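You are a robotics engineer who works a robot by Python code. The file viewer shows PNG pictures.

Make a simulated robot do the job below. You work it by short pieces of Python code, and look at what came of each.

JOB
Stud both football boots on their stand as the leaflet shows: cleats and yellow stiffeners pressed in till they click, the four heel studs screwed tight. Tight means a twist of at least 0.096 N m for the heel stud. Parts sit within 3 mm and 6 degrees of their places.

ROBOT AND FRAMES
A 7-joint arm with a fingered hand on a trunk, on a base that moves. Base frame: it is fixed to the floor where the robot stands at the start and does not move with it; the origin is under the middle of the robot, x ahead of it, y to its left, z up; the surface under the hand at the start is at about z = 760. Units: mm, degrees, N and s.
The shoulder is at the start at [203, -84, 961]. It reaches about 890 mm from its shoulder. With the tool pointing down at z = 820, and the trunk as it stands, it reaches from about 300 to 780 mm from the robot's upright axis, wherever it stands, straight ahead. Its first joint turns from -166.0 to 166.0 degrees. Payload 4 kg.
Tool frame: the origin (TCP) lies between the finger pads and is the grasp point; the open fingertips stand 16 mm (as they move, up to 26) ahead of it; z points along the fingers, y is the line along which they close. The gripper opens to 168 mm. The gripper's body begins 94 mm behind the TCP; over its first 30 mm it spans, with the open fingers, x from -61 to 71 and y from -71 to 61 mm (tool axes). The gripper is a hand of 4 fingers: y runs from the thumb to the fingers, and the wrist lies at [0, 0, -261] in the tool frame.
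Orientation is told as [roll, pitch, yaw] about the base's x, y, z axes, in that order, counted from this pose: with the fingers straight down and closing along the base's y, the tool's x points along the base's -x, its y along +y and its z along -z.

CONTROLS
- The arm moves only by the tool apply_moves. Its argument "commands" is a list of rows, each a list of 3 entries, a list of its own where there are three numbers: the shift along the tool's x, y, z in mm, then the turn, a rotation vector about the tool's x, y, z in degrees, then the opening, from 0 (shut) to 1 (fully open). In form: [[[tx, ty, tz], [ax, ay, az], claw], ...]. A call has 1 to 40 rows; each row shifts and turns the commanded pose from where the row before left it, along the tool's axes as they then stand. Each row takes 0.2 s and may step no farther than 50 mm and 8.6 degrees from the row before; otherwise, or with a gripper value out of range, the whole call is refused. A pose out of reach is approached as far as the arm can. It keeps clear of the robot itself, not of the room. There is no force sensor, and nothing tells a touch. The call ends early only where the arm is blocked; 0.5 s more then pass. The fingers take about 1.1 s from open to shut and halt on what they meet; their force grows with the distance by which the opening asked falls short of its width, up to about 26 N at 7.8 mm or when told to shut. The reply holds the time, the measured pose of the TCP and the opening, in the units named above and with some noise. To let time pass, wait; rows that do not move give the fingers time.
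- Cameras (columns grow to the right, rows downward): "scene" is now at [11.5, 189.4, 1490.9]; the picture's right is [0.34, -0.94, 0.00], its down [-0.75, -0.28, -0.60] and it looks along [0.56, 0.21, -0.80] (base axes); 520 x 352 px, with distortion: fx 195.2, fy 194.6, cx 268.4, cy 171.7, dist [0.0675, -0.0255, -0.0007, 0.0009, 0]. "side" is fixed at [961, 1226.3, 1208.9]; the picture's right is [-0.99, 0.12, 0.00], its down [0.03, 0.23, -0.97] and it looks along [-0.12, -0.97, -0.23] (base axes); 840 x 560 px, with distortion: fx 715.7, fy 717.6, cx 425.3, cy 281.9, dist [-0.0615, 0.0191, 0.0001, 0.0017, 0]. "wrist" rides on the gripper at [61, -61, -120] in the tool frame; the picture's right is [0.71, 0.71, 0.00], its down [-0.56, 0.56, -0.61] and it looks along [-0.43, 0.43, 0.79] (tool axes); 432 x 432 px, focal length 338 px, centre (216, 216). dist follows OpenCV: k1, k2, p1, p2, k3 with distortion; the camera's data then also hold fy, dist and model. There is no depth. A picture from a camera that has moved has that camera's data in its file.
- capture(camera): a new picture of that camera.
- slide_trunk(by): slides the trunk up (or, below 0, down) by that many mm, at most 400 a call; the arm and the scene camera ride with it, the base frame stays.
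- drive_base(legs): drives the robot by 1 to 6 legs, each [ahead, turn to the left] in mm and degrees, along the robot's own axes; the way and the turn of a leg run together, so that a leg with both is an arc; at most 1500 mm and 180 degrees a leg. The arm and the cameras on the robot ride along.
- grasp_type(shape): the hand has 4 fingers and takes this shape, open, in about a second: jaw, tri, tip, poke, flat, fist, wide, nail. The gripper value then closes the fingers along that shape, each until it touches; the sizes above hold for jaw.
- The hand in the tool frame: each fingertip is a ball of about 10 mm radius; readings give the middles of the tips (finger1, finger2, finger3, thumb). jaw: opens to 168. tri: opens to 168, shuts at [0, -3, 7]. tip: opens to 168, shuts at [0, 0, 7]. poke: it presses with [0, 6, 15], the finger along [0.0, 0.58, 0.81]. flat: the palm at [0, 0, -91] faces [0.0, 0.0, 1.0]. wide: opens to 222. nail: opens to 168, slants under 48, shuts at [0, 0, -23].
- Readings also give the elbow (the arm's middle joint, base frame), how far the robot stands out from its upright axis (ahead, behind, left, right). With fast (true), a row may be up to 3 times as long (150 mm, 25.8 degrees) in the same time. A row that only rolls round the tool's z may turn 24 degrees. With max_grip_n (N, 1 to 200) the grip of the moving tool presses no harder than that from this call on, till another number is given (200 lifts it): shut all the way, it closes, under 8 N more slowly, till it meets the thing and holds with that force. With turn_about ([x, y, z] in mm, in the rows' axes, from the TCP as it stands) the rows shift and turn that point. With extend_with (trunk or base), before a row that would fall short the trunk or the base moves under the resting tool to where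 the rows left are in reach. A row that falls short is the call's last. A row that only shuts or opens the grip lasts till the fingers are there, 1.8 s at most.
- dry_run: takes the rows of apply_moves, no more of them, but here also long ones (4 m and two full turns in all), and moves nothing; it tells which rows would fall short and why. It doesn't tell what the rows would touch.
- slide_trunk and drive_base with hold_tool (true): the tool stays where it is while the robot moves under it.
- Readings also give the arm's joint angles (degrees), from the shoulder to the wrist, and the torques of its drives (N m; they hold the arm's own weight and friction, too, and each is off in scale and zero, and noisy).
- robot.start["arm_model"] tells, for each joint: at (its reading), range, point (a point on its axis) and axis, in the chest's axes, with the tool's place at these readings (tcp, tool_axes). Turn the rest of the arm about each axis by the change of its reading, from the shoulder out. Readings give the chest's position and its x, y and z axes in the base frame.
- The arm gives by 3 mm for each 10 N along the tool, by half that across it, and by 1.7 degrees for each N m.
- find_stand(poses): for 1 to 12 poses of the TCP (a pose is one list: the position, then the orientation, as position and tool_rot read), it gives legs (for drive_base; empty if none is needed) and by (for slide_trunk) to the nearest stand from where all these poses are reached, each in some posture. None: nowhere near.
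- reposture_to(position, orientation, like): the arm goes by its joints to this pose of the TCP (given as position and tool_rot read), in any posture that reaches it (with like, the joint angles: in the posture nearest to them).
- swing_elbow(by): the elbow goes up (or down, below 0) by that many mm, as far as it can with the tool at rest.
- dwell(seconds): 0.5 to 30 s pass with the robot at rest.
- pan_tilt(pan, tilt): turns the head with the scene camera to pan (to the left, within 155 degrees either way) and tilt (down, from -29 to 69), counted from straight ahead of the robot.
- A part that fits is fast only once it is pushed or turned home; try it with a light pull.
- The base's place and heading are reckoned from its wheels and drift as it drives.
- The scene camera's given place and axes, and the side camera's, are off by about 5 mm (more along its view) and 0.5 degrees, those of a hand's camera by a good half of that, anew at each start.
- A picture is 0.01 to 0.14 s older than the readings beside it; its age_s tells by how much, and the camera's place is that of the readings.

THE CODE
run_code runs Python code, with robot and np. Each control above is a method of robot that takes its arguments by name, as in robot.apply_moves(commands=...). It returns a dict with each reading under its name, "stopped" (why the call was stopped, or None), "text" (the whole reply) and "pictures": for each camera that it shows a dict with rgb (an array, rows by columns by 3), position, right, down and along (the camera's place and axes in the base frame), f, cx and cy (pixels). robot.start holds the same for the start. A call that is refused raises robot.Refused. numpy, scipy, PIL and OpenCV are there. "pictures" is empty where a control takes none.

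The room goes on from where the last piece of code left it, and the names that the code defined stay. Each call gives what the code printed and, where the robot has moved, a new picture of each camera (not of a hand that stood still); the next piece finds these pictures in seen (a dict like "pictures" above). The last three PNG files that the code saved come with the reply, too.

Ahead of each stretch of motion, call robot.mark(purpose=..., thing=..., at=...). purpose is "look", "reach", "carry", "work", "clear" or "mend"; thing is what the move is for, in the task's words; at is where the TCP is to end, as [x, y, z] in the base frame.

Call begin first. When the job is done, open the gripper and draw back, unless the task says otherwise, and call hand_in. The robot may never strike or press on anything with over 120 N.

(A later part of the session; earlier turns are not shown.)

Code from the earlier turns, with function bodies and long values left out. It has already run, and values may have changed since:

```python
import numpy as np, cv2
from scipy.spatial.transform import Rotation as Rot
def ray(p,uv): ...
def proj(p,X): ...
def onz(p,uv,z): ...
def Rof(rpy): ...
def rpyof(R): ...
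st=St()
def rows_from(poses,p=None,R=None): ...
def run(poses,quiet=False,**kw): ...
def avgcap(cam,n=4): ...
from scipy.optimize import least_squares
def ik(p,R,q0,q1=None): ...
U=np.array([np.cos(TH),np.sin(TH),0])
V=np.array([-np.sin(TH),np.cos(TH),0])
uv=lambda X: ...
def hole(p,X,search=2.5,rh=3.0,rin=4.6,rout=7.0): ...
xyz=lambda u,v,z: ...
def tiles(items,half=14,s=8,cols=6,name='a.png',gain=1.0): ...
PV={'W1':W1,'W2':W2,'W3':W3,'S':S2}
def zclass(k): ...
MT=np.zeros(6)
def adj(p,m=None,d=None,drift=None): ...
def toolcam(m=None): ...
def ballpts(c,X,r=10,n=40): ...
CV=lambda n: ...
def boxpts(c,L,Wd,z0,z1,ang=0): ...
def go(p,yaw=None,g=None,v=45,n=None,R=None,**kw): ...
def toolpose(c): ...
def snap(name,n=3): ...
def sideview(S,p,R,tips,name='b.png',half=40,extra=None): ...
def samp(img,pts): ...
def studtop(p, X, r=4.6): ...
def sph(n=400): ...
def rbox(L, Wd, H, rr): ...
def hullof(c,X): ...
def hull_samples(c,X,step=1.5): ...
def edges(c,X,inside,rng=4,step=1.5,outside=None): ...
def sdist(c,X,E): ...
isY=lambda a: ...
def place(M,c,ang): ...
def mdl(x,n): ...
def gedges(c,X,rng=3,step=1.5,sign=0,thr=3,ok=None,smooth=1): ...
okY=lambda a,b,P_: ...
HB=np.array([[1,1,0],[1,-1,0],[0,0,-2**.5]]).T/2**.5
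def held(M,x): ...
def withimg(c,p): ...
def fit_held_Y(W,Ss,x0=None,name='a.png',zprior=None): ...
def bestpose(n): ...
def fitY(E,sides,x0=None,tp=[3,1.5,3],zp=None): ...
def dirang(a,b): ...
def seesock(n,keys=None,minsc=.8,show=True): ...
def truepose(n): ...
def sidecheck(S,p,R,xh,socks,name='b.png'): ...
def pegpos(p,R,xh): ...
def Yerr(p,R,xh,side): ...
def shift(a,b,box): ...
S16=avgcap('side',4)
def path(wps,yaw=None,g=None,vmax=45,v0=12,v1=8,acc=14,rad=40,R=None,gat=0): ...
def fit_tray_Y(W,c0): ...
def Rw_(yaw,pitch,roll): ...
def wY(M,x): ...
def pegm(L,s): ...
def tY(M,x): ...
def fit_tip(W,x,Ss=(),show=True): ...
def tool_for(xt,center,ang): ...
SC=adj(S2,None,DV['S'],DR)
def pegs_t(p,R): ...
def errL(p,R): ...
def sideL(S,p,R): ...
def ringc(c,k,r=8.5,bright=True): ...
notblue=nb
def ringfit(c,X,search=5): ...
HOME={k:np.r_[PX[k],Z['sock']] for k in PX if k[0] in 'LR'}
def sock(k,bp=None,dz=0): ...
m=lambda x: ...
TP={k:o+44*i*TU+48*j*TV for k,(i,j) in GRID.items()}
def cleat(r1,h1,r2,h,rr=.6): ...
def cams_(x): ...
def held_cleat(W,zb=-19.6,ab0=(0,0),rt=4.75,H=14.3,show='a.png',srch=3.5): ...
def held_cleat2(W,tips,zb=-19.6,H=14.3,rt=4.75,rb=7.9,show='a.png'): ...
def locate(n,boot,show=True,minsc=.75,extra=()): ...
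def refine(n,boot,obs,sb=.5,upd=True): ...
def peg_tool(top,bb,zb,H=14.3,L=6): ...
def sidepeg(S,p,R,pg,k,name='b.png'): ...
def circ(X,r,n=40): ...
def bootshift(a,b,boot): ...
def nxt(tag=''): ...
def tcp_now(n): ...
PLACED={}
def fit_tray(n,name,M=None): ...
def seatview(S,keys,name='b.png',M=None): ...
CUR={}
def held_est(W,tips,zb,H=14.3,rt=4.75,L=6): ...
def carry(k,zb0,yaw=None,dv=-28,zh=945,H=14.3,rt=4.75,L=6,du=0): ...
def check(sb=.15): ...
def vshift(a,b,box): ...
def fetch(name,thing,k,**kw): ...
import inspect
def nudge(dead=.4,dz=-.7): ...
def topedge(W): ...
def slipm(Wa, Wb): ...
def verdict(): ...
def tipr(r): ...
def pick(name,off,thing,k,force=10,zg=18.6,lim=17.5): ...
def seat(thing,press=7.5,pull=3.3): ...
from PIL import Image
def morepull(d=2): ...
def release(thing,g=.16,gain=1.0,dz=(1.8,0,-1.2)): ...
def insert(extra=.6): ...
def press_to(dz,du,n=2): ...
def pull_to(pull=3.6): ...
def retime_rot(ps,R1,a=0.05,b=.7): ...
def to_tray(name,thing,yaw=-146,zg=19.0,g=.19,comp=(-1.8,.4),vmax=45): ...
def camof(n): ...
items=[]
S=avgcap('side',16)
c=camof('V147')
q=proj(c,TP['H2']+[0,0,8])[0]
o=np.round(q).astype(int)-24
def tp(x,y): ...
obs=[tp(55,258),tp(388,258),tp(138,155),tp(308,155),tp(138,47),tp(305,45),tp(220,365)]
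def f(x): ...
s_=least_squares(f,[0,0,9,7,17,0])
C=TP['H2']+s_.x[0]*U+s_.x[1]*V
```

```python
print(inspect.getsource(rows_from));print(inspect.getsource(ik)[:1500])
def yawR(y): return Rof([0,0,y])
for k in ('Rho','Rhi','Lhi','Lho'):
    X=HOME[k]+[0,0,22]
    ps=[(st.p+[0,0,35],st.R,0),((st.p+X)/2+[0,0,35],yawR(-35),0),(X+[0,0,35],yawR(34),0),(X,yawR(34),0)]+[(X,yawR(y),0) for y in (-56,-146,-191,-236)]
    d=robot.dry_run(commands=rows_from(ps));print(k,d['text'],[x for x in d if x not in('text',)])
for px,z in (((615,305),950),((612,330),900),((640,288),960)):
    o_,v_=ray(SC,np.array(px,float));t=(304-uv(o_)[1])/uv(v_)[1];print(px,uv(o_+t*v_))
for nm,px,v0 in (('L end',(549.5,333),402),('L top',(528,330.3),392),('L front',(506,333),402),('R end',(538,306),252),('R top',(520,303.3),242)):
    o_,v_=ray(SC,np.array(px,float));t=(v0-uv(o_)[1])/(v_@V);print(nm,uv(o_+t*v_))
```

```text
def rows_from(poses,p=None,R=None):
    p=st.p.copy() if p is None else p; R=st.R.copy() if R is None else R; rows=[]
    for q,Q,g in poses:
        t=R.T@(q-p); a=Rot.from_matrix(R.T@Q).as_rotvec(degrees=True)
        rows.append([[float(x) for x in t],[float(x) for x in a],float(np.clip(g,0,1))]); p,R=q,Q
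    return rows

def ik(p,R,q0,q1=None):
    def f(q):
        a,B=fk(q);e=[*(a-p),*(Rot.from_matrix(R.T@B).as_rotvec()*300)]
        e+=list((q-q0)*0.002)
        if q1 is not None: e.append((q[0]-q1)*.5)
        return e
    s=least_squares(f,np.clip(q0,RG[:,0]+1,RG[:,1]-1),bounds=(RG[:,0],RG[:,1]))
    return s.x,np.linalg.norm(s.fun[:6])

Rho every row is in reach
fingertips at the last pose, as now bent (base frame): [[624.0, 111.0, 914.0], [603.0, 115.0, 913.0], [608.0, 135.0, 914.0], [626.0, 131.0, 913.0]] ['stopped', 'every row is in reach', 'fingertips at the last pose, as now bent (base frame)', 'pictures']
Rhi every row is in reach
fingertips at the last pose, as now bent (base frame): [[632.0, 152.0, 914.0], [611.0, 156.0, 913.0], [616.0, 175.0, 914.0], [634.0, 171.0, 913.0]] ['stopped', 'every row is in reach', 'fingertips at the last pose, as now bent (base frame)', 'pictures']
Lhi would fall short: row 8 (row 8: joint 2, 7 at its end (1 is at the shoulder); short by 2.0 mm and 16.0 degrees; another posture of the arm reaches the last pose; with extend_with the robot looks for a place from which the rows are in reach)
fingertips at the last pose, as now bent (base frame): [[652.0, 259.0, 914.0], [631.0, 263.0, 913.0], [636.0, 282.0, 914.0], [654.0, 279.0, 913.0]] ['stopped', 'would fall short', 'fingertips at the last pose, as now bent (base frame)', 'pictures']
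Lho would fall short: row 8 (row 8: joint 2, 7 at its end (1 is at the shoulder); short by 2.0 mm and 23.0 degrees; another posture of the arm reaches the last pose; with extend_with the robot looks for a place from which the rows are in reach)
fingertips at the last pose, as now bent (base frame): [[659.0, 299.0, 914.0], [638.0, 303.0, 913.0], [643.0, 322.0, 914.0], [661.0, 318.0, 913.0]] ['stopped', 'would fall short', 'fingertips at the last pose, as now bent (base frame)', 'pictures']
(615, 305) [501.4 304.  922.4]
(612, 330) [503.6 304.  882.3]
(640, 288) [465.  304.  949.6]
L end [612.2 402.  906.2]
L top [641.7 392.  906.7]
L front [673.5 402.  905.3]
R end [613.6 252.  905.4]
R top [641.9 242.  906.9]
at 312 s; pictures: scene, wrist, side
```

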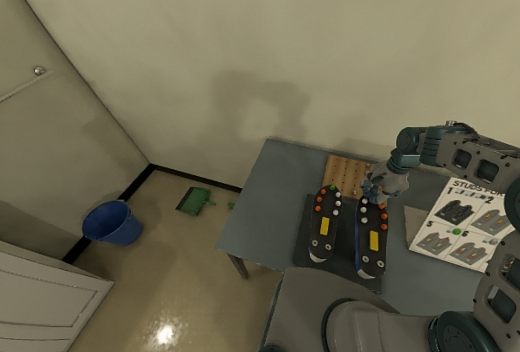

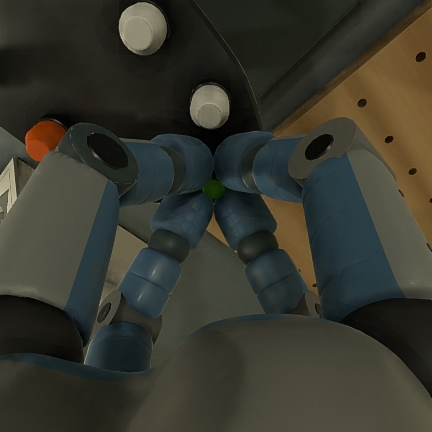

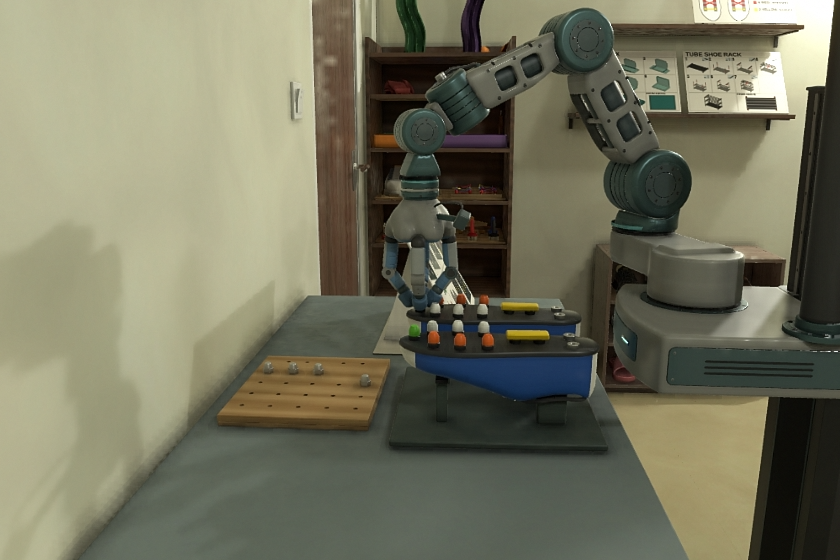

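```python
th=np.linspace(0,2*np.pi,60,endpoint=False);HM=np.c_[5.4*np.cos(th),5.4*np.sin(th),np.full(60,16.4)]
def with_yaw(ps,y0,y1,a=.08,b=.7,ease=True):
    """spread a (possibly long) turn from yaw y0 to y1 over the rows between the shares a and b of the way"""
    P=np.array([st.p]+[p for p,_,_ in ps]);s=np.cumsum(np.linalg.norm(np.diff(P,axis=0),axis=1));s/=s[-1]
    i0=int(np.searchsorted(s,a));i1=int(np.searchsorted(s,b));n=i1-i0+1
    w=np.ones(n)
    if ease and n>3: w[0]=w[-1]=.5
    t=np.r_[np.zeros(i0),np.cumsum(w)/w.sum(),np.ones(len(ps)-i1-1)];step=abs(y1-y0)*np.diff(np.r_[0,t]).max()
    print('rows',len(ps),'turn/row',round(step,1));assert step<25
    st.yaw=y1
    return [(p,Rof([0,0,y0+(y1-y0)*x]),g) for (p,_,g),x in zip(ps,t)],step>8.5
release('green cleat',g=.15,dz=(1.2,-.8,-1.8))
T=TP['H1']+(-1.8)*U+.3*V;robot.mark(purpose='reach',thing='heel stud',at=(TP['H1']+[0,0,19.3]).tolist())
ps=path([st.p+[0,0,36],np.r_[T[:2],954],T+[0,0,19.3]],v0=8,v1=3,acc=7,rad=40,g=.2,gat=3,vmax=30)
ps,fast=with_yaw(ps,-101,34,a=.09,b=.66)
d=robot.dry_run(commands=rows_from(ps))['text'];print(d[:200])
print([(uv(p).round().tolist(),round(rpyof(R)[2])) for p,R,g in ps])
if d.startswith('every'):
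    r=run(ps,fast=bool(fast));n=nxt();W=snap(n);off=fit_tray(n,'H1',M=HM)
    S=avgcap('side',4);print('L',bootshift(S16,S,'L'));print('R',bootshift(S16,S,'R'));seatview(S,list(PLACED)[-4:])
```

```text
socket off home [-0.5  0.2]
rows 13 turn/row 27.0
Traceback (most recent call last):
  File "code134", line 15, in <module>
    ps,fast=with_yaw(ps,-101,34,a=.09,b=.66)
            ~~~~~~~~^^^^^^^^^^^^^^^^^^^^^^^^
  File "code134", line 9, in with_yaw
    print('rows',len(ps),'turn/row',round(step,1));assert step<25
                                                          ^^^^^^^
AssertionError
at 314 s; pictures: scene, wrist, side
```

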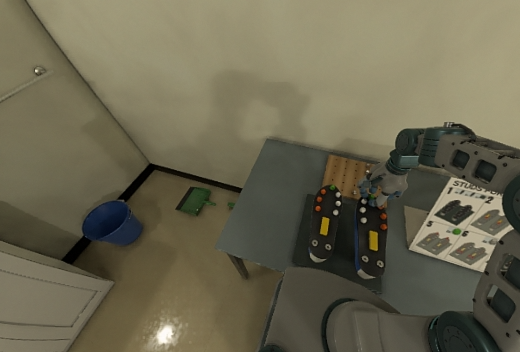

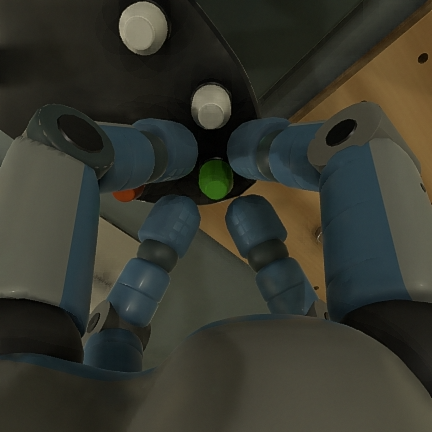

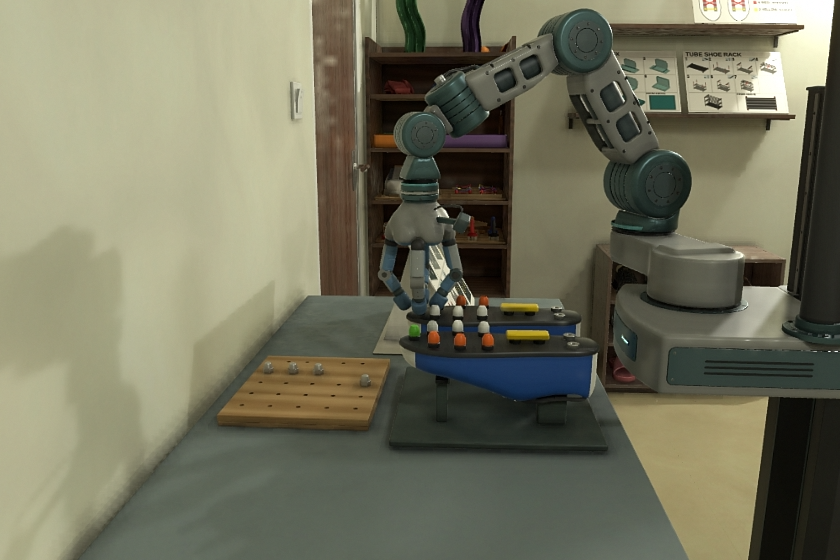

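```python
robot.mark(purpose='reach',thing='heel stud',at=(TP['H1']+[0,0,19.3]).tolist())
ps=path([st.p+[0,0,36],np.r_[T[:2],954],T+[0,0,19.3]],v0=8,v1=3,acc=7,rad=40,g=.2,gat=3,vmax=22)
ps,fast=with_yaw(ps,-101,34,a=.10,b=.66)
d=robot.dry_run(commands=rows_from(ps))['text'];print(d[:200])
print([(uv(p).round().tolist(),round(rpyof(R)[2])) for p,R,g in ps])
if d.startswith('every'):
    r=run(ps,fast=bool(fast));n=nxt();W=snap(n);off=fit_tray(n,'H1',M=HM)
    S=avgcap('side',4);print('L',bootshift(S16,S,'L'));print('R',bootshift(S16,S,'R'));seatview(S,list(PLACED)[-4:])
```

```text
rows 15 turn/row 19.3
every row is in reach
fingertips at the last pose, as now bent (base frame): [[911.0, 107.0, 791.0], [917.0, 139.0, 790.0], [948.0, 133.0, 789.0], [943.0, 101.0, 790.0]]
[([801.0, 258.0, 924.0], -101), ([803.0, 259.0, 938.0], -101), ([819.0, 263.0, 950.0], -91), ([839.0, 269.0, 953.0], -72), ([859.0, 275.0, 953.0], -53), ([878.0, 280.0, 947.0], -33), ([890.0, 283.0, 930.0], -14), ([892.0, 284.0, 909.0], 5), ([892.0, 284.0, 888.0], 24), ([892.0, 284.0, 867.0], 34), ([892.0, 284.0, 846.0], 34), ([892.0, 284.0, 825.0], 34), ([892.0, 284.0, 808.0], 34), ([892.0, 284.0, 799.0], 34), ([892.0, 284.0, 796.0], 34)]
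t 317.2 pos [932.2, 119.1, 794.8] rot [0.2, 0.2, 34.1] gap 33.3 stop None | cmd [928.  121.6 796. ] [ 0.  0. 34.]
  q [64.6, -83.5, 54.8, 78.2, -0.2, 47.2, -117.8] tq [0.45, -0.18, -16.55, -5.47, -0.07, -0.09, 0.04] chest z 1104.7
V184 tcp by cam [896.  282.8 796.6] [0.26, 0.22, 34.07] reading [896.4 282.3 794.8] cmd [891.8 284.  796. ] tips [[26.1, 0.6, 5.6], [-0.2, 25.7, 6.6], [-25.4, -0.7, 6.4], [0.3, -26.3, 7.9]]
seen part - tcp [ -3.1   2.7 -19. ] 70
L [('toe', (-0.11, -0.18, 0.937)), ('side', (-0.21, -0.2, 0.993)), ('heel', (0.22, 0.01, 0.996))]
R [('toe', (-0.78, 0.05, 0.902)), ('stiff', (-0.32, 0.24, 0.995)), ('heel', (-0.33, -0.08, 0.967))]
at 317 s; pictures: scene, wrist, side, a.png, b.png
```

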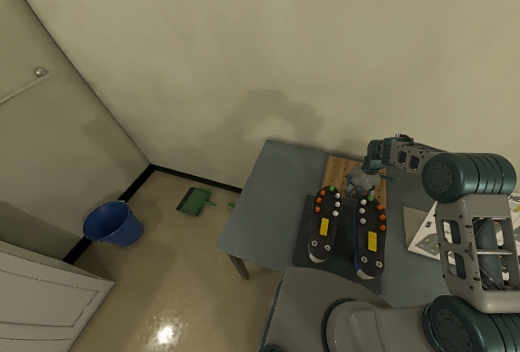

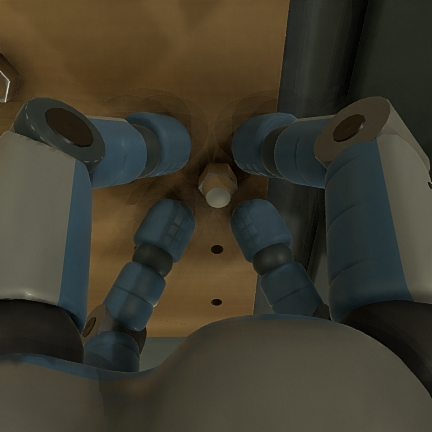

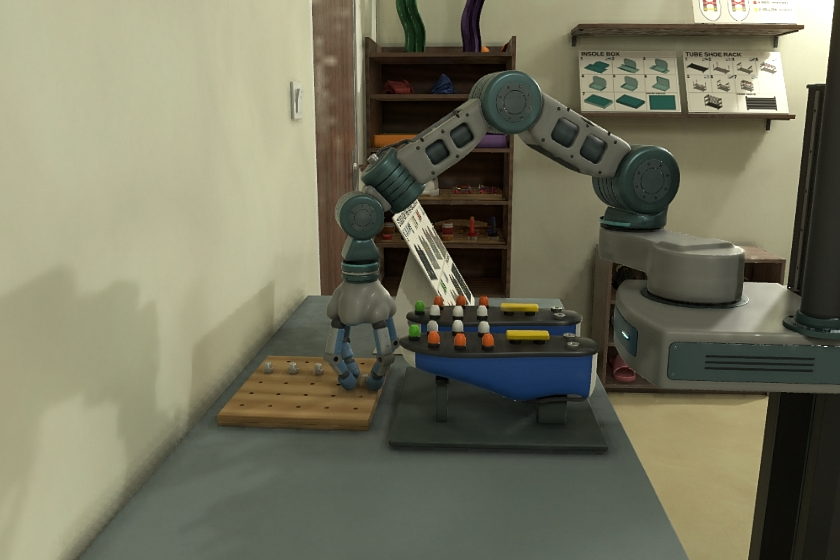

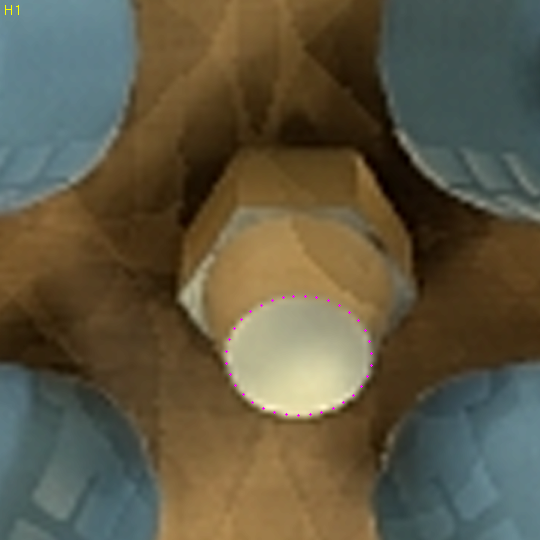

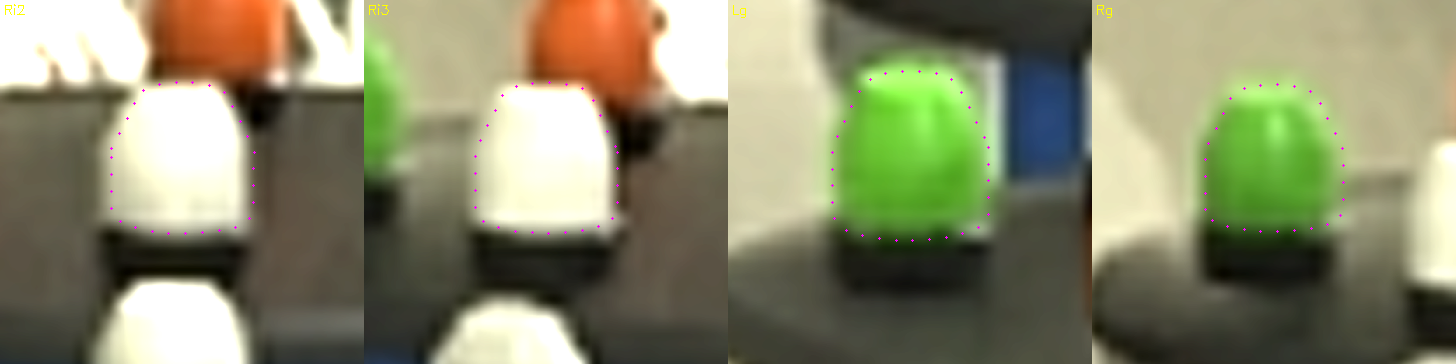

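```python
zb=pick('H1',off,'heel stud','Rho',zg=19.2,lim=20.5)
```

```text
V185 tcp by cam [893.6 284.9 796.1] [0.27, 0.12, 34.05] reading [891.6 284.9 796.4] cmd [889.3 286.2 796.1] tips [[26.1, 0.6, 5.6], [-0.2, 25.7, 6.6], [-25.4, -0.7, 6.4], [0.3, -26.3, 7.9]]
seen part - tcp [  0.3  -0.  -19.5] 69
V186 tcp by cam [892.9 285.6 797.8] [0.22, 0.07, 34.09] reading [892.1 287.6 798.2] cmd [889.3 286.2 796.1] tips [[14.2, 0.1, 4.8], [0.1, 13.3, 6.0], [-12.9, 0.8, 4.8], [-0.7, -13.0, 6.3]]
V187 tcp by cam [892.3 284.7 800.5] [0.25, 0.24, 34.1] reading [891.7 285.7 800.1] cmd [889.3 286.2 800.1] tips [[14.2, 0.1, 4.8], [-1.1, 12.5, 6.7], [-12.9, 0.8, 4.8], [-0.7, -13.0, 6.3]]
zb -20.42 slip px (-0.34, -1.75, 0.952) (np.float64(-1.3), np.float64(0.93))
at 321 s; pictures: scene, wrist, side, a.png, c.png
```

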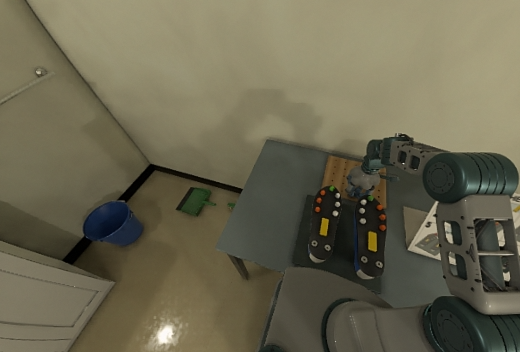

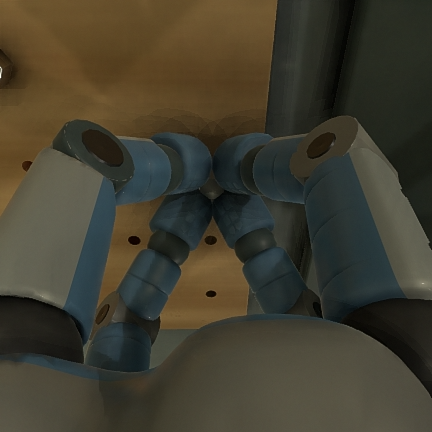

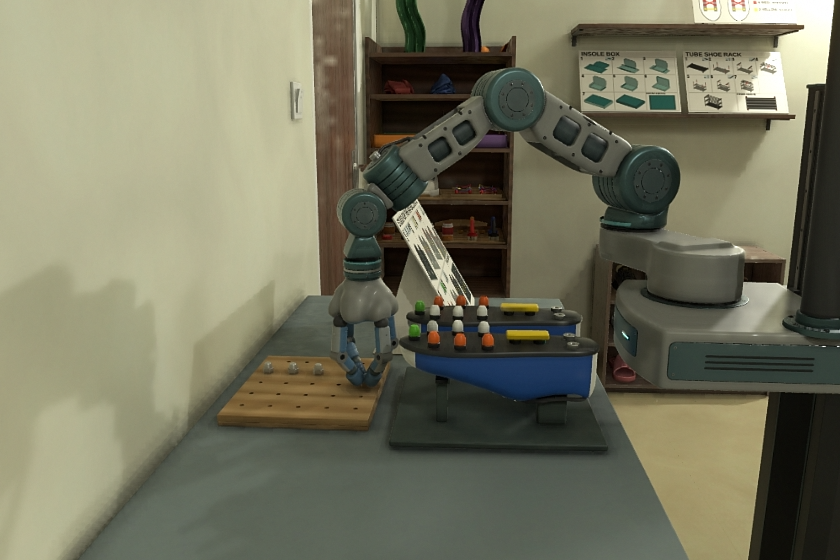

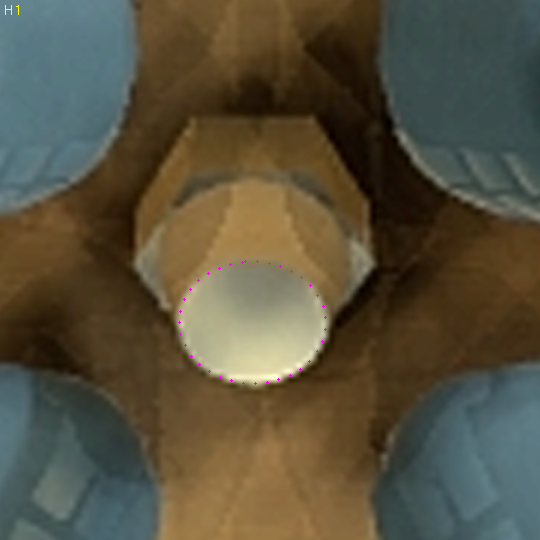

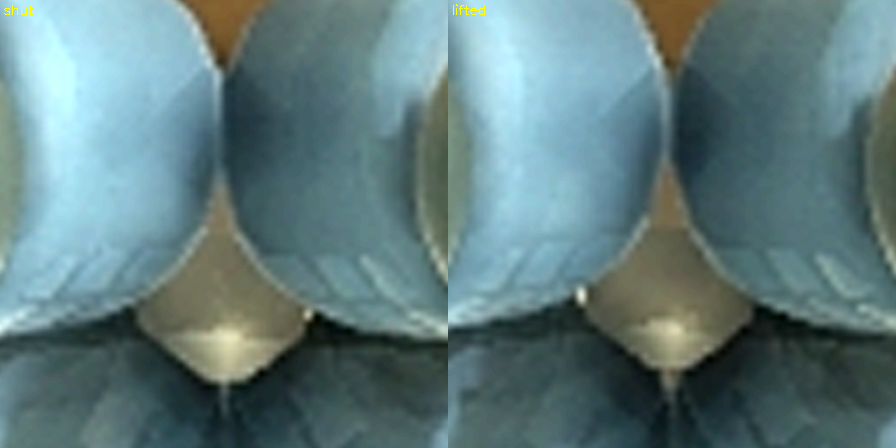

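```python
Wb=PV['V187'];p0=st.p.copy()
r=run([(p0+[0,0,d],st.R,0) for d in (2,4.5)]);n=nxt();Wc=snap(n);S=avgcap('side',8)
print(shift(Wb,Wc,(200,172,225,198)),slipm(Wb,Wc))
tiles([(w,np.array([212,178]),s,[]) for w,s in ((Wb,'before'),(Wc,'now'))],half=32,s=7,cols=2,gain=2,name='c.png')
tiles([(S,proj(SC,TP['H1']+[0,0,10])[0],'side',[])],half=20,s=16,cols=1,gain=2,name='b.png')
```

```text
t 321.3 pos [927.6, 122.4, 804.6] rot [0.2, 0.1, 34.1] gap 11.7 stop None | cmd [925.9 124.2 804.6] [ 0.  0. 34.]
  q [64.9, -84.3, 53.2, 79.3, -0.2, 47.7, -117.3] tq [0.05, 0.3, -16.23, -5.59, 0.02, 0.08, 0.03] chest z 1104.7
V188 tcp by cam [892.2 283.7 805. ] [0.22, 0.18, 34.01] reading [891.3 284.7 804.6] cmd [889.3 286.2 804.6] tips [[14.2, 0.1, 4.8], [-1.1, 12.5, 6.7], [-12.9, 0.8, 4.8], [-0.7, -13.0, 6.3]]
(0.02, -0.05, 0.994) (np.float64(-0.1), np.float64(0.99))
at 321 s; pictures: scene, wrist, side, c.png, b.png
```

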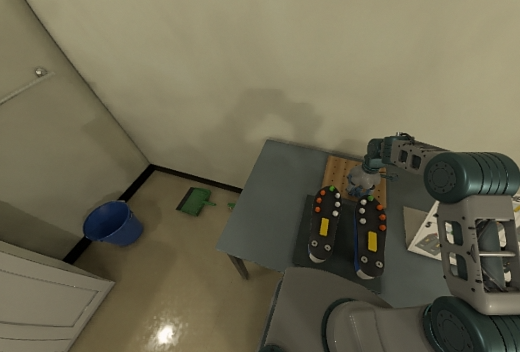

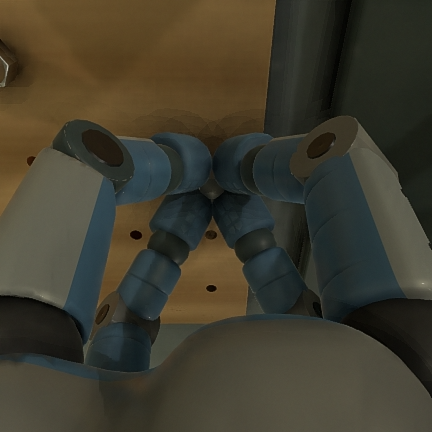

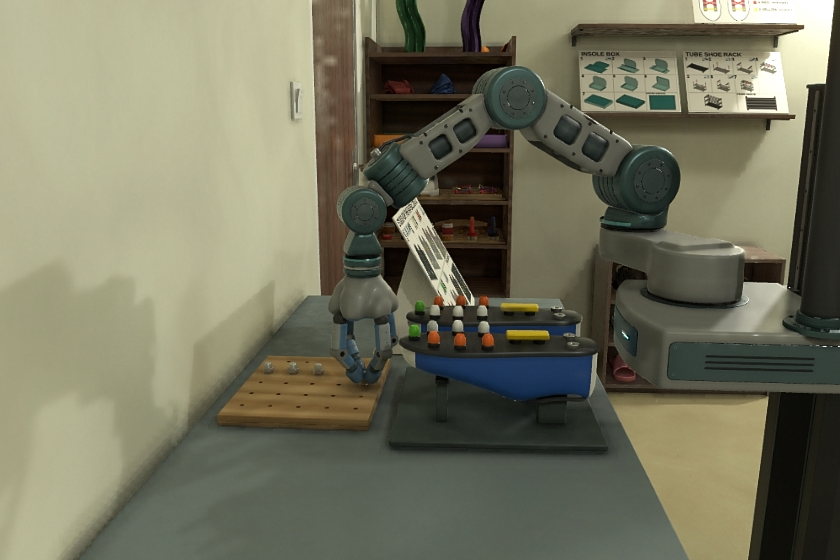

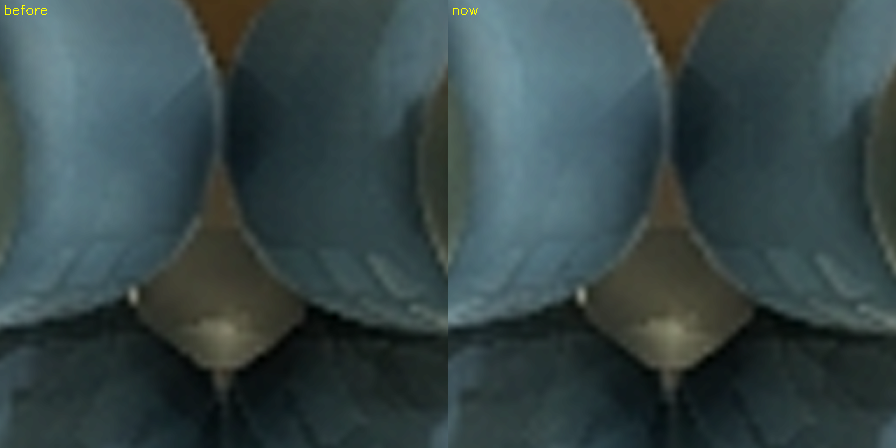

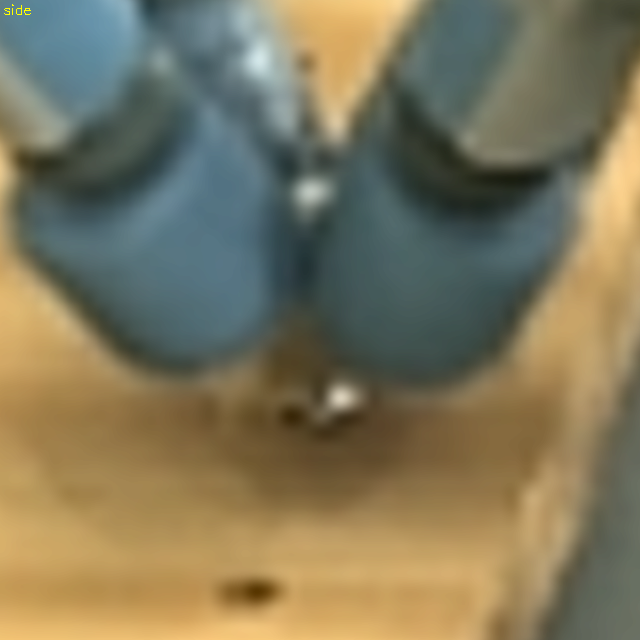

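```python
def carry_h(k,y0,y1,zh=950,dv=-28,du=0):
    p0=st.p.copy();pu=uv(p0);R1=Rof([0,0,y1])
    hv=sock(k)+dv*(R1@HB[:,1])+du*U;hv[2]=zh;hu=uv(hv)
    u1=min(905,pu[0]);v1=pu[1]+(hu[1]-pu[1])*(pu[0]-u1)/(pu[0]-hu[0])
    wps=[p0+[0,0,45 if pu[0]>960 else 100],xyz(u1-15,v1,zh+20),hv] if pu[0]>915 else [p0+[0,0,zh+20-p0[2]],hv]
    ps=path(wps,v0=6,v1=6,acc=10,rad=55);fast=False
    if y1!=y0: ps,fast=with_yaw(ps,y0,y1,a=.35,b=.97)
    d=robot.dry_run(commands=rows_from(ps))['text']
    if not d.startswith('every'): print(d);return
    low=min([q[2] for q,_,_ in ps if uv(q)[0]<865]+[999]);assert low>zh-4,low
    r=run(ps,fast=bool(fast));n=nxt();W=snap(n);st.yaw=y1;return n
n=carry_h('Rho',34,34);S=avgcap('side',10);p,R=tcp_now(n);c=camof(n)
tiles([(c,proj(c,sock(k,dz=1.2))[0],k,np.vstack([proj(c,circ(sock(k,dz=1.2),8.5))[::2],proj(c,circ(sock(k,dz=1.2),3))[::3]])) for k in ('Rho',)]+[(c,np.array([212,178]),'held',[])],half=32,s=9,cols=2,gain=1.6,name='a.png')
tiles([(S,proj(SC,p+[0,0,-20])[0],'side',np.vstack([proj(SC,p+[0,0,-z])+[9,0] for z in (16,20,24,28,32)]))],half=18,s=18,cols=1,gain=1.8,name='b.png')
```

```text
t 324.7 pos [620.8, 151.4, 948.0] rot [0.2, 0.1, 34.1] gap 11.1 stop None | cmd [618.5 152.5 950. ] [ 0.  0. 34.]
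  q [94.5, -125.3, -5.1, 135.9, -0.2, 49.4, -105.9] tq [0.02, 0.51, -5.6, -6.19, -0.08, 0.09, 0.05] chest z 1103.8
V189 tcp by cam [585.  258.6 949. ] [0.2, 0.06, 34.04] reading [584.2 258.9 948. ] cmd [581.7 259.6 950. ] tips [[14.2, 0.1, 4.8], [0.5, 13.1, 6.2], [-13.2, 0.0, 6.1], [-0.7, -13.0, 6.3]]
at 325 s; pictures: scene, wrist, side, a.png, b.png
```

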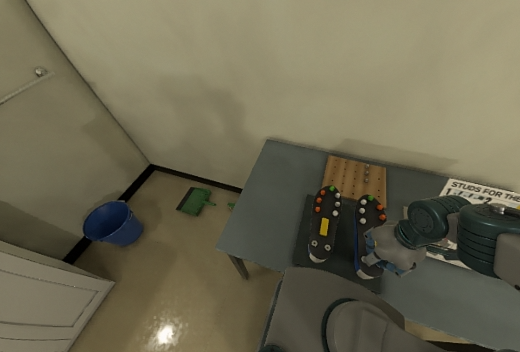

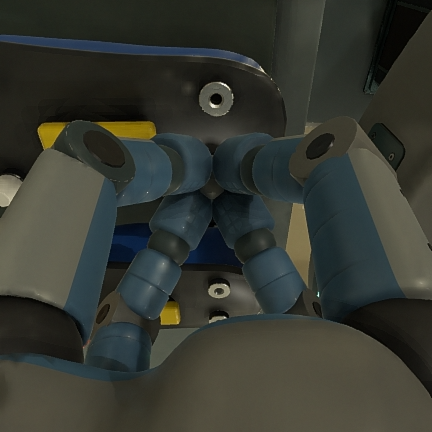

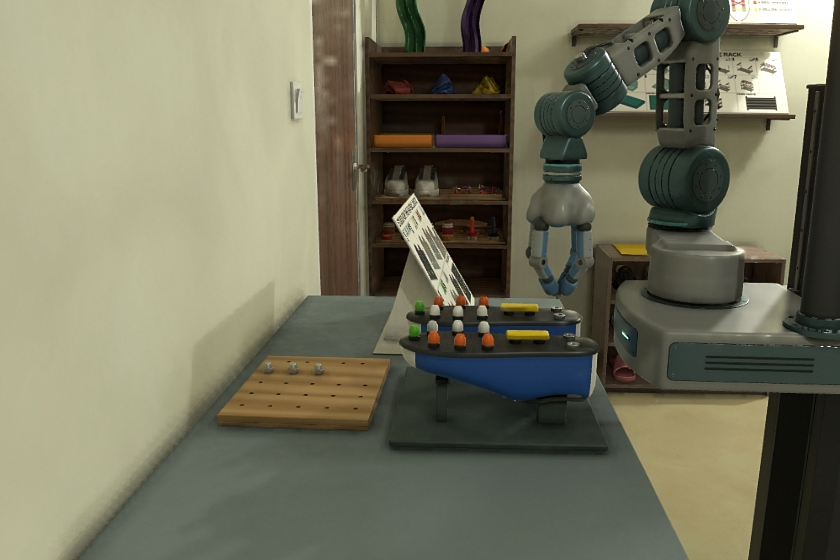

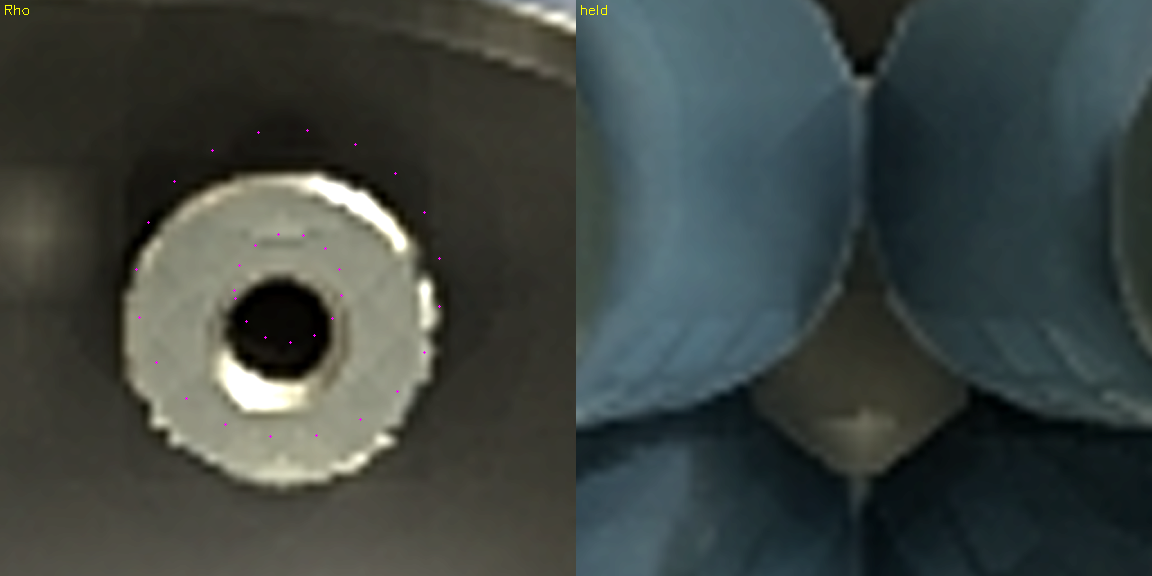

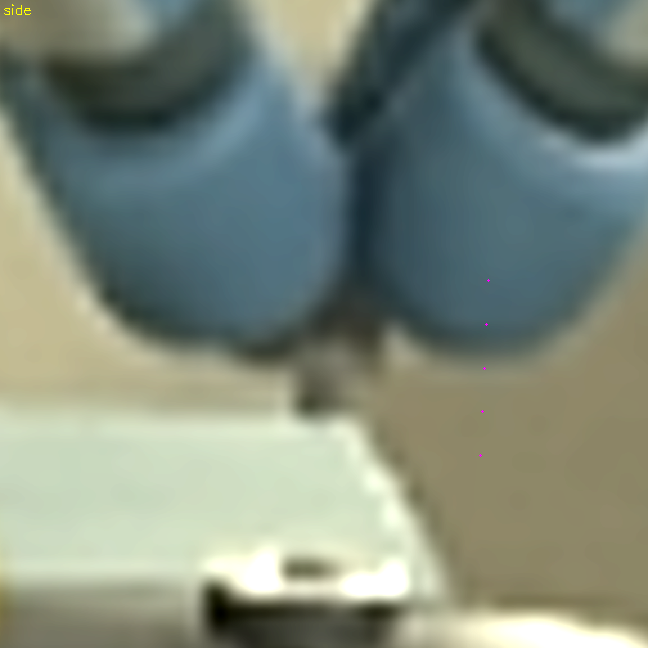

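```python
def heelhole(n,k,show='c.png'):
    c=camof(n);X=sock(k,dz=1.2)
    for it in range(2):
        px,s=hole(c,X-[0,0,1.2],search=4,rout=5.5);X=onz(c,px,X[2]-1.2)+[0,0,1.2]
    x=np.zeros(2);M=circ(np.zeros(3),8.5)
    for it in range(2):
        E=gedges(c,M+X+np.r_[x,0],rng=2.5,sign=-1,step=1,smooth=.6,ok=lambda a,b,P_:notblue(b) and notblue(a))
        x=least_squares(lambda x:np.r_[sdist(c,M+X+np.r_[x,0],E)/.5,x/1.],x,loss='soft_l1',jac='3-point').x
    print('hole',uv(X),round(s,2),'ring',uv(X+np.r_[x,0]),'home',uv(HOME[k]));X=X+np.r_[x,0]/2
    tiles([(c,proj(c,X)[0],k,np.vstack([proj(c,circ(X,8.5))[::2],proj(c,circ(X-[0,0,1.2],3))[::3]]))],half=26,s=9,cols=1,gain=1.6,name=show)
    return X
zb=-22.4;W=PV[n]
X=heelhole(n,'Rho');pg=held_est(W,st.last['fingertips'],zb,16.4,5.4,5.8);p,R=tcp_now(n);print('pg',HB.T@pg,'err',uv(p+R@pg-X))
```

```text
hole [581.7 234.1 898.2] 0.79 ring [581.9 234.  898.2] home [581.4 231.6 897. ]
fingers [0.39, 0.32] top 0.09 0.12 base b 0.72
pg [  0.1  -0.  -28.2] err [ 2.6 24.8 22.1]
at 325 s; pictures: c.png, a.png
```

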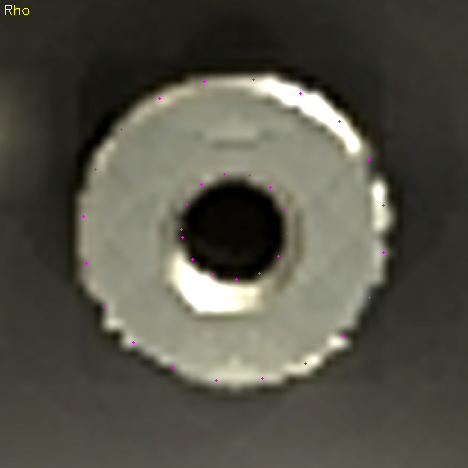

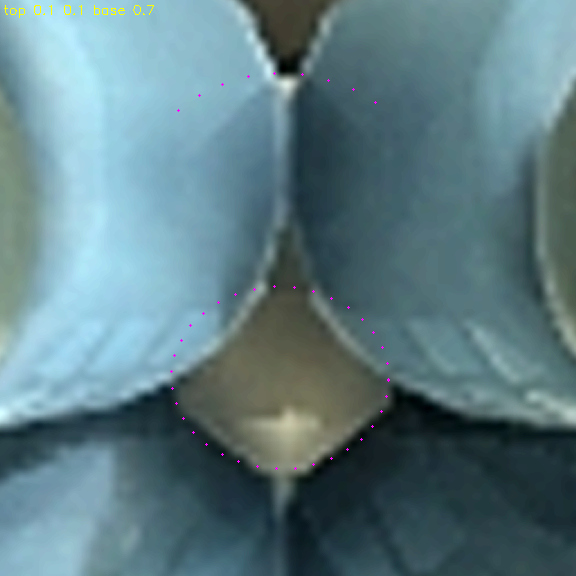

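```python
HS={}
def over(k,X,pg,zb,n):
    p,R=tcp_now(n);e=p+R@pg-X;tgt=st.p-e;tgt[2]=X[2]-pg[2]+3
    r=run(path([tgt+[0,0,8],tgt],v0=8,v1=3,acc=5,rad=12));HS[k]=X;CUR.update(k=k,pg=pg,zb=zb,X=X);return checkh()
def checkh():
    k,pg,X=CUR['k'],CUR['pg'],CUR['X'];n=nxt();W=snap(n);S=avgcap('side',6);p,R=tcp_now(n);e=p+R@pg-X;print('tip err',uv(e))
    tiles([(S,proj(SC,X+[0,0,5])[0],'side '+k,np.vstack([proj(SC,circ(p+R@pg,2.4))[::3],proj(SC,circ(X,8.6))[::2]]))],half=18,s=16,cols=1,gain=1.6,name='b.png')
    CUR.update(e=e,W=W,S=S,p=p);return e
e=over('Rho',X,pg,zb,n)
```

```text
STOPPED time_s: 326.8
position: [621.8, 138.7, 920.6]
tool_rot: [0.2, -1.0, 34.4]
finger_gap: 13.9
shape: jaw
fingertips: [[13.3, -0.7, 4.2], [0.5, 13.1, 6.2], [-13.2, -0.1, 4.8], [0.0, -12.8, 5.7]]
joint angles: [93.2, -121.2, -3.0, 140.6, -0.5, 41.4, -108.9]
joint torques: [-0.06, -0.04, -4.69, -3.76, 0.24, 0.28, 0.07]
elbow: [404.6, 78.2, 1366.5]
joints allow a turn about the tool's z of: [290.0, -60.0]
trunk travel left (down, up): [-590.0, 0.0]
robot x, y, heading: [374.0, 241.2, -13.0]
stands out: [325.0, 256.0, 267.0, 267.0]
chest position: [371.3, 244.6, 1103.7]
chest axes: [[0.9749, -0.2225, 0.0001], [0.2225, 0.9749, -0.0001], [-0.0001, 0.0001, 1.0]]
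head pan, tilt: [20.2, 53.0]
stopped in row 7: the arm was blocked; the commanded pose is now the measured one
t 326.8 pos [621.8, 138.7, 920.6] rot [0.2, -1.0, 34.4] gap 13.9 stop stopped in row 7: the arm was blocked; the commanded pose is now the measured one | cmd [611.5 128.5 873. ] [ 0.  0. 34.]
  q [93.2, -121.2, -3.0, 140.6, -0.5, 41.4, -108.9] tq [-0.06, -0.04, -4.69, -3.76, 0.24, 0.28, 0.07] chest z 1103.7
V190 tcp by cam [588.  244.5 918.7] [0.06, -0.97, 34.54] reading [587.4 246.6 920.6] cmd [579.1 234.8 873. ] tips [[13.3, -0.7, 4.2], [0.5, 13.1, 6.2], [-13.2, -0.1, 4.8], [0.0, -12.8, 5.7]]
tip err [ 6.1 11.9 -6.8]
at 327 s; pictures: scene, wrist, side, b.png
```

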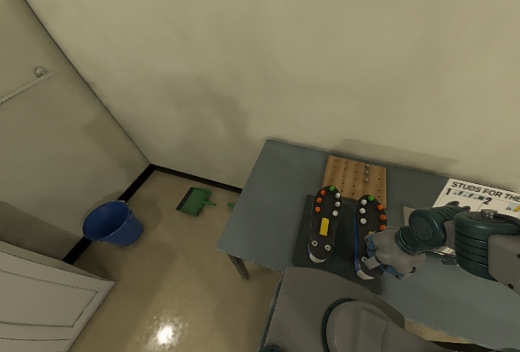

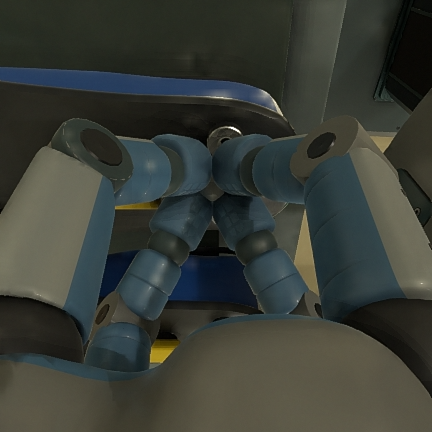

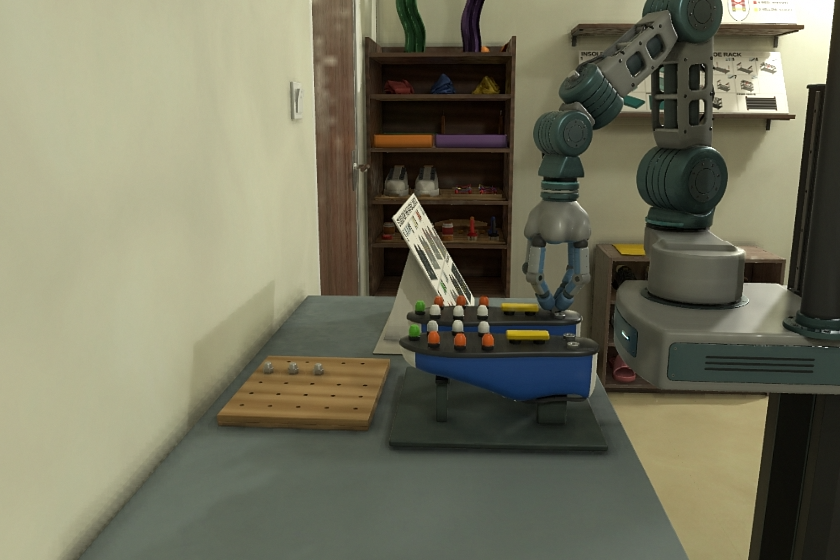

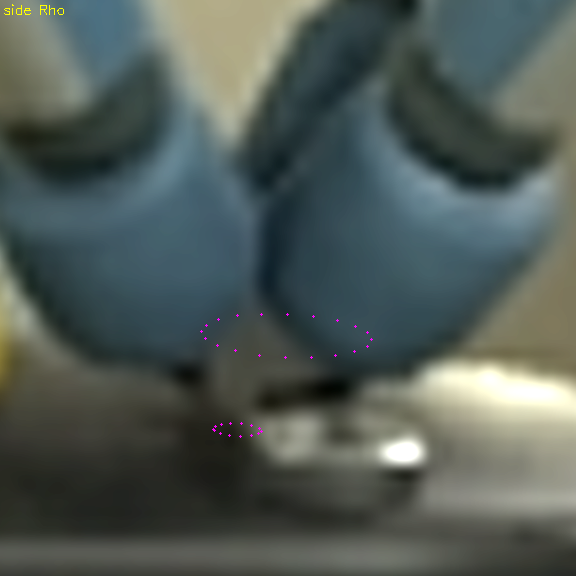

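```python
S=avgcap('side',8);print('R',bootshift(S16,S,'R'));print('L',bootshift(S16,S,'L'))
a=np.vstack([np.clip(s['rgb'][280:345,395:600]*1.6,0,255) for s in (S16,S)]).astype(np.uint8)
Image.fromarray(a).resize((205*7,130*7),Image.BICUBIC).save('a.png')
tiles([(PV[x],np.array([212,178]),x,[]) for x in ('V189','V190')],half=32,s=8,cols=2,gain=1.8,name='c.png')
print(slipm(PV['V189'],PV['V190']))
```

```text
R [('toe', (-0.42, -0.38, 0.91)), ('stiff', (-6.88, -0.11, 0.939)), ('heel', None)]
L [('toe', (-0.08, -0.24, 0.945)), ('side', (-0.05, -0.19, 0.998)), ('heel', (0.2, 0.02, 0.996))]
(np.float64(1.8), np.float64(0.8))
at 327 s; pictures: a.png, c.png
```

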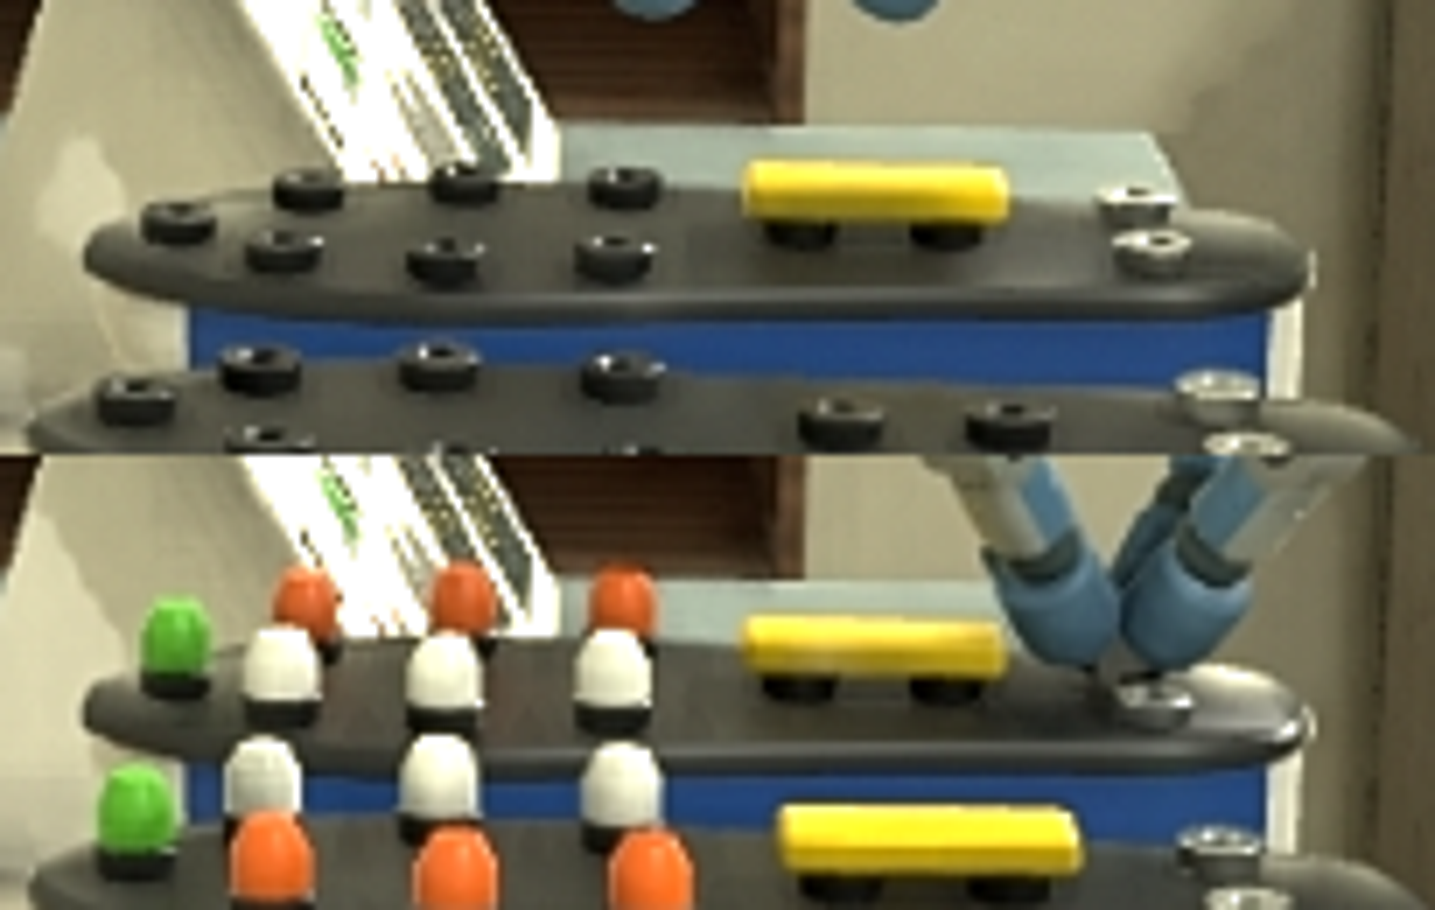

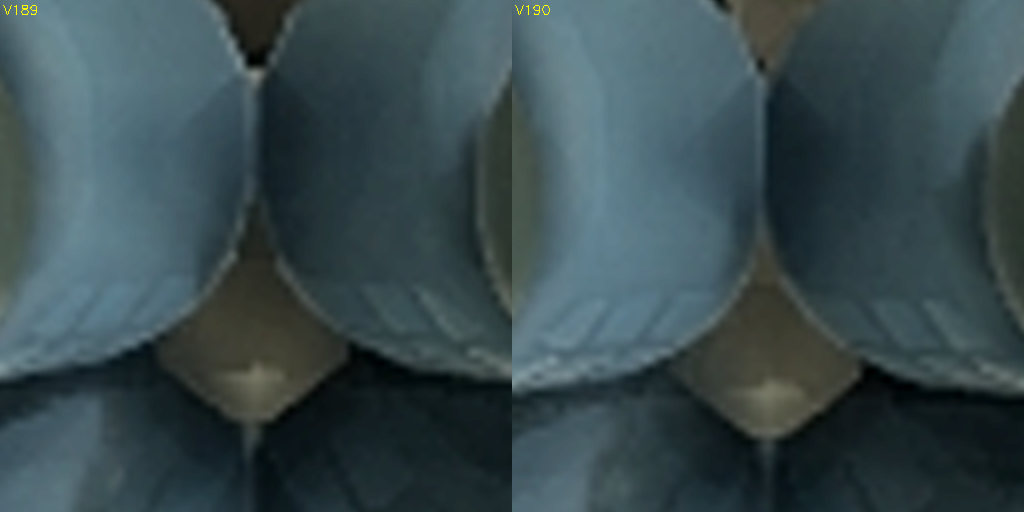

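```python
p,R=tcp_now('V190');st.p=p.copy();st.R=Rot.from_matrix([R,Rof(st.last['tool_rot'])]).mean().as_matrix();print(uv(st.p),rpyof(st.R))
_run=run
def run(poses,quiet=False,**kw):
    for p_,_,_ in poses:
        a=uv(p_);assert a[2]>(906 if a[0]<850 else 792),('too low',a)
    return _run(poses,quiet=quiet,**kw)
hv=xyz(582,258,947)
robot.mark(purpose='mend',thing='heel stud',at=hv.tolist())
r=run(path([st.p+[0,0,14],hv],yaw=34,v0=5,v1=4,acc=5,rad=10));n=nxt();W=snap(n)
X=heelhole(n,'Rho');print(slipm(PV['V189'],W));pg=held_est(W,st.last['fingertips'],zb,16.4,5.4,5.8);p,R=tcp_now(n);print('pg',HB.T@pg,'err',uv(p+R@pg-X))
S=avgcap('side',10);print('R',bootshift(S16,S,'R'))
tiles([(S,proj(SC,p+[0,0,-20])[0],'side',np.vstack([proj(SC,p+[0,0,-z])+[9,0] for z in (16,20,24,28,32)]))],half=18,s=18,cols=1,gain=1.8,name='b.png')
```

```text
[587.7 245.5 919.7] [ 0.1 -1.  34.5]
t 328.1 pos [618.3, 150.6, 947.6] rot [0.1, 0.2, 33.8] gap 12.0 stop None | cmd [618.5 150.9 947. ] [ 0.  0. 34.]
  q [91.7, -124.1, -6.8, 137.8, 0.0, 49.2, -104.3] tq [-0.48, -0.1, -5.2, -5.98, -0.08, -0.07, 0.09] chest z 1103.9
V191 tcp by cam [582.2 256.5 947. ] [-0.02, 0.22, 33.73] reading [581.9 257.7 947.6] cmd [582. 258. 947.] tips [[13.4, -0.3, 5.7], [0.5, 13.1, 6.2], [-11.6, 0.2, 5.2], [0.0, -12.8, 5.7]]
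hole [581.1 231.1 898.2] 0.82 ring [581.1 230.9 898.2] home [581.4 231.6 897. ]
(np.float64(3.6), np.float64(0.56))
fingers [0.74, 0.53] top -0.56 1.73 base b 0.88
pg [  0.1   1.6 -28.2] err [ 0.8 24.4 20.9]
R [('toe', (-0.39, -0.41, 0.909)), ('stiff', (0.02, 0.03, 0.991)), ('heel', (-0.52, -0.09, 0.884))]
at 328 s; pictures: scene, wrist, side, c.png, a.png, b.png
```

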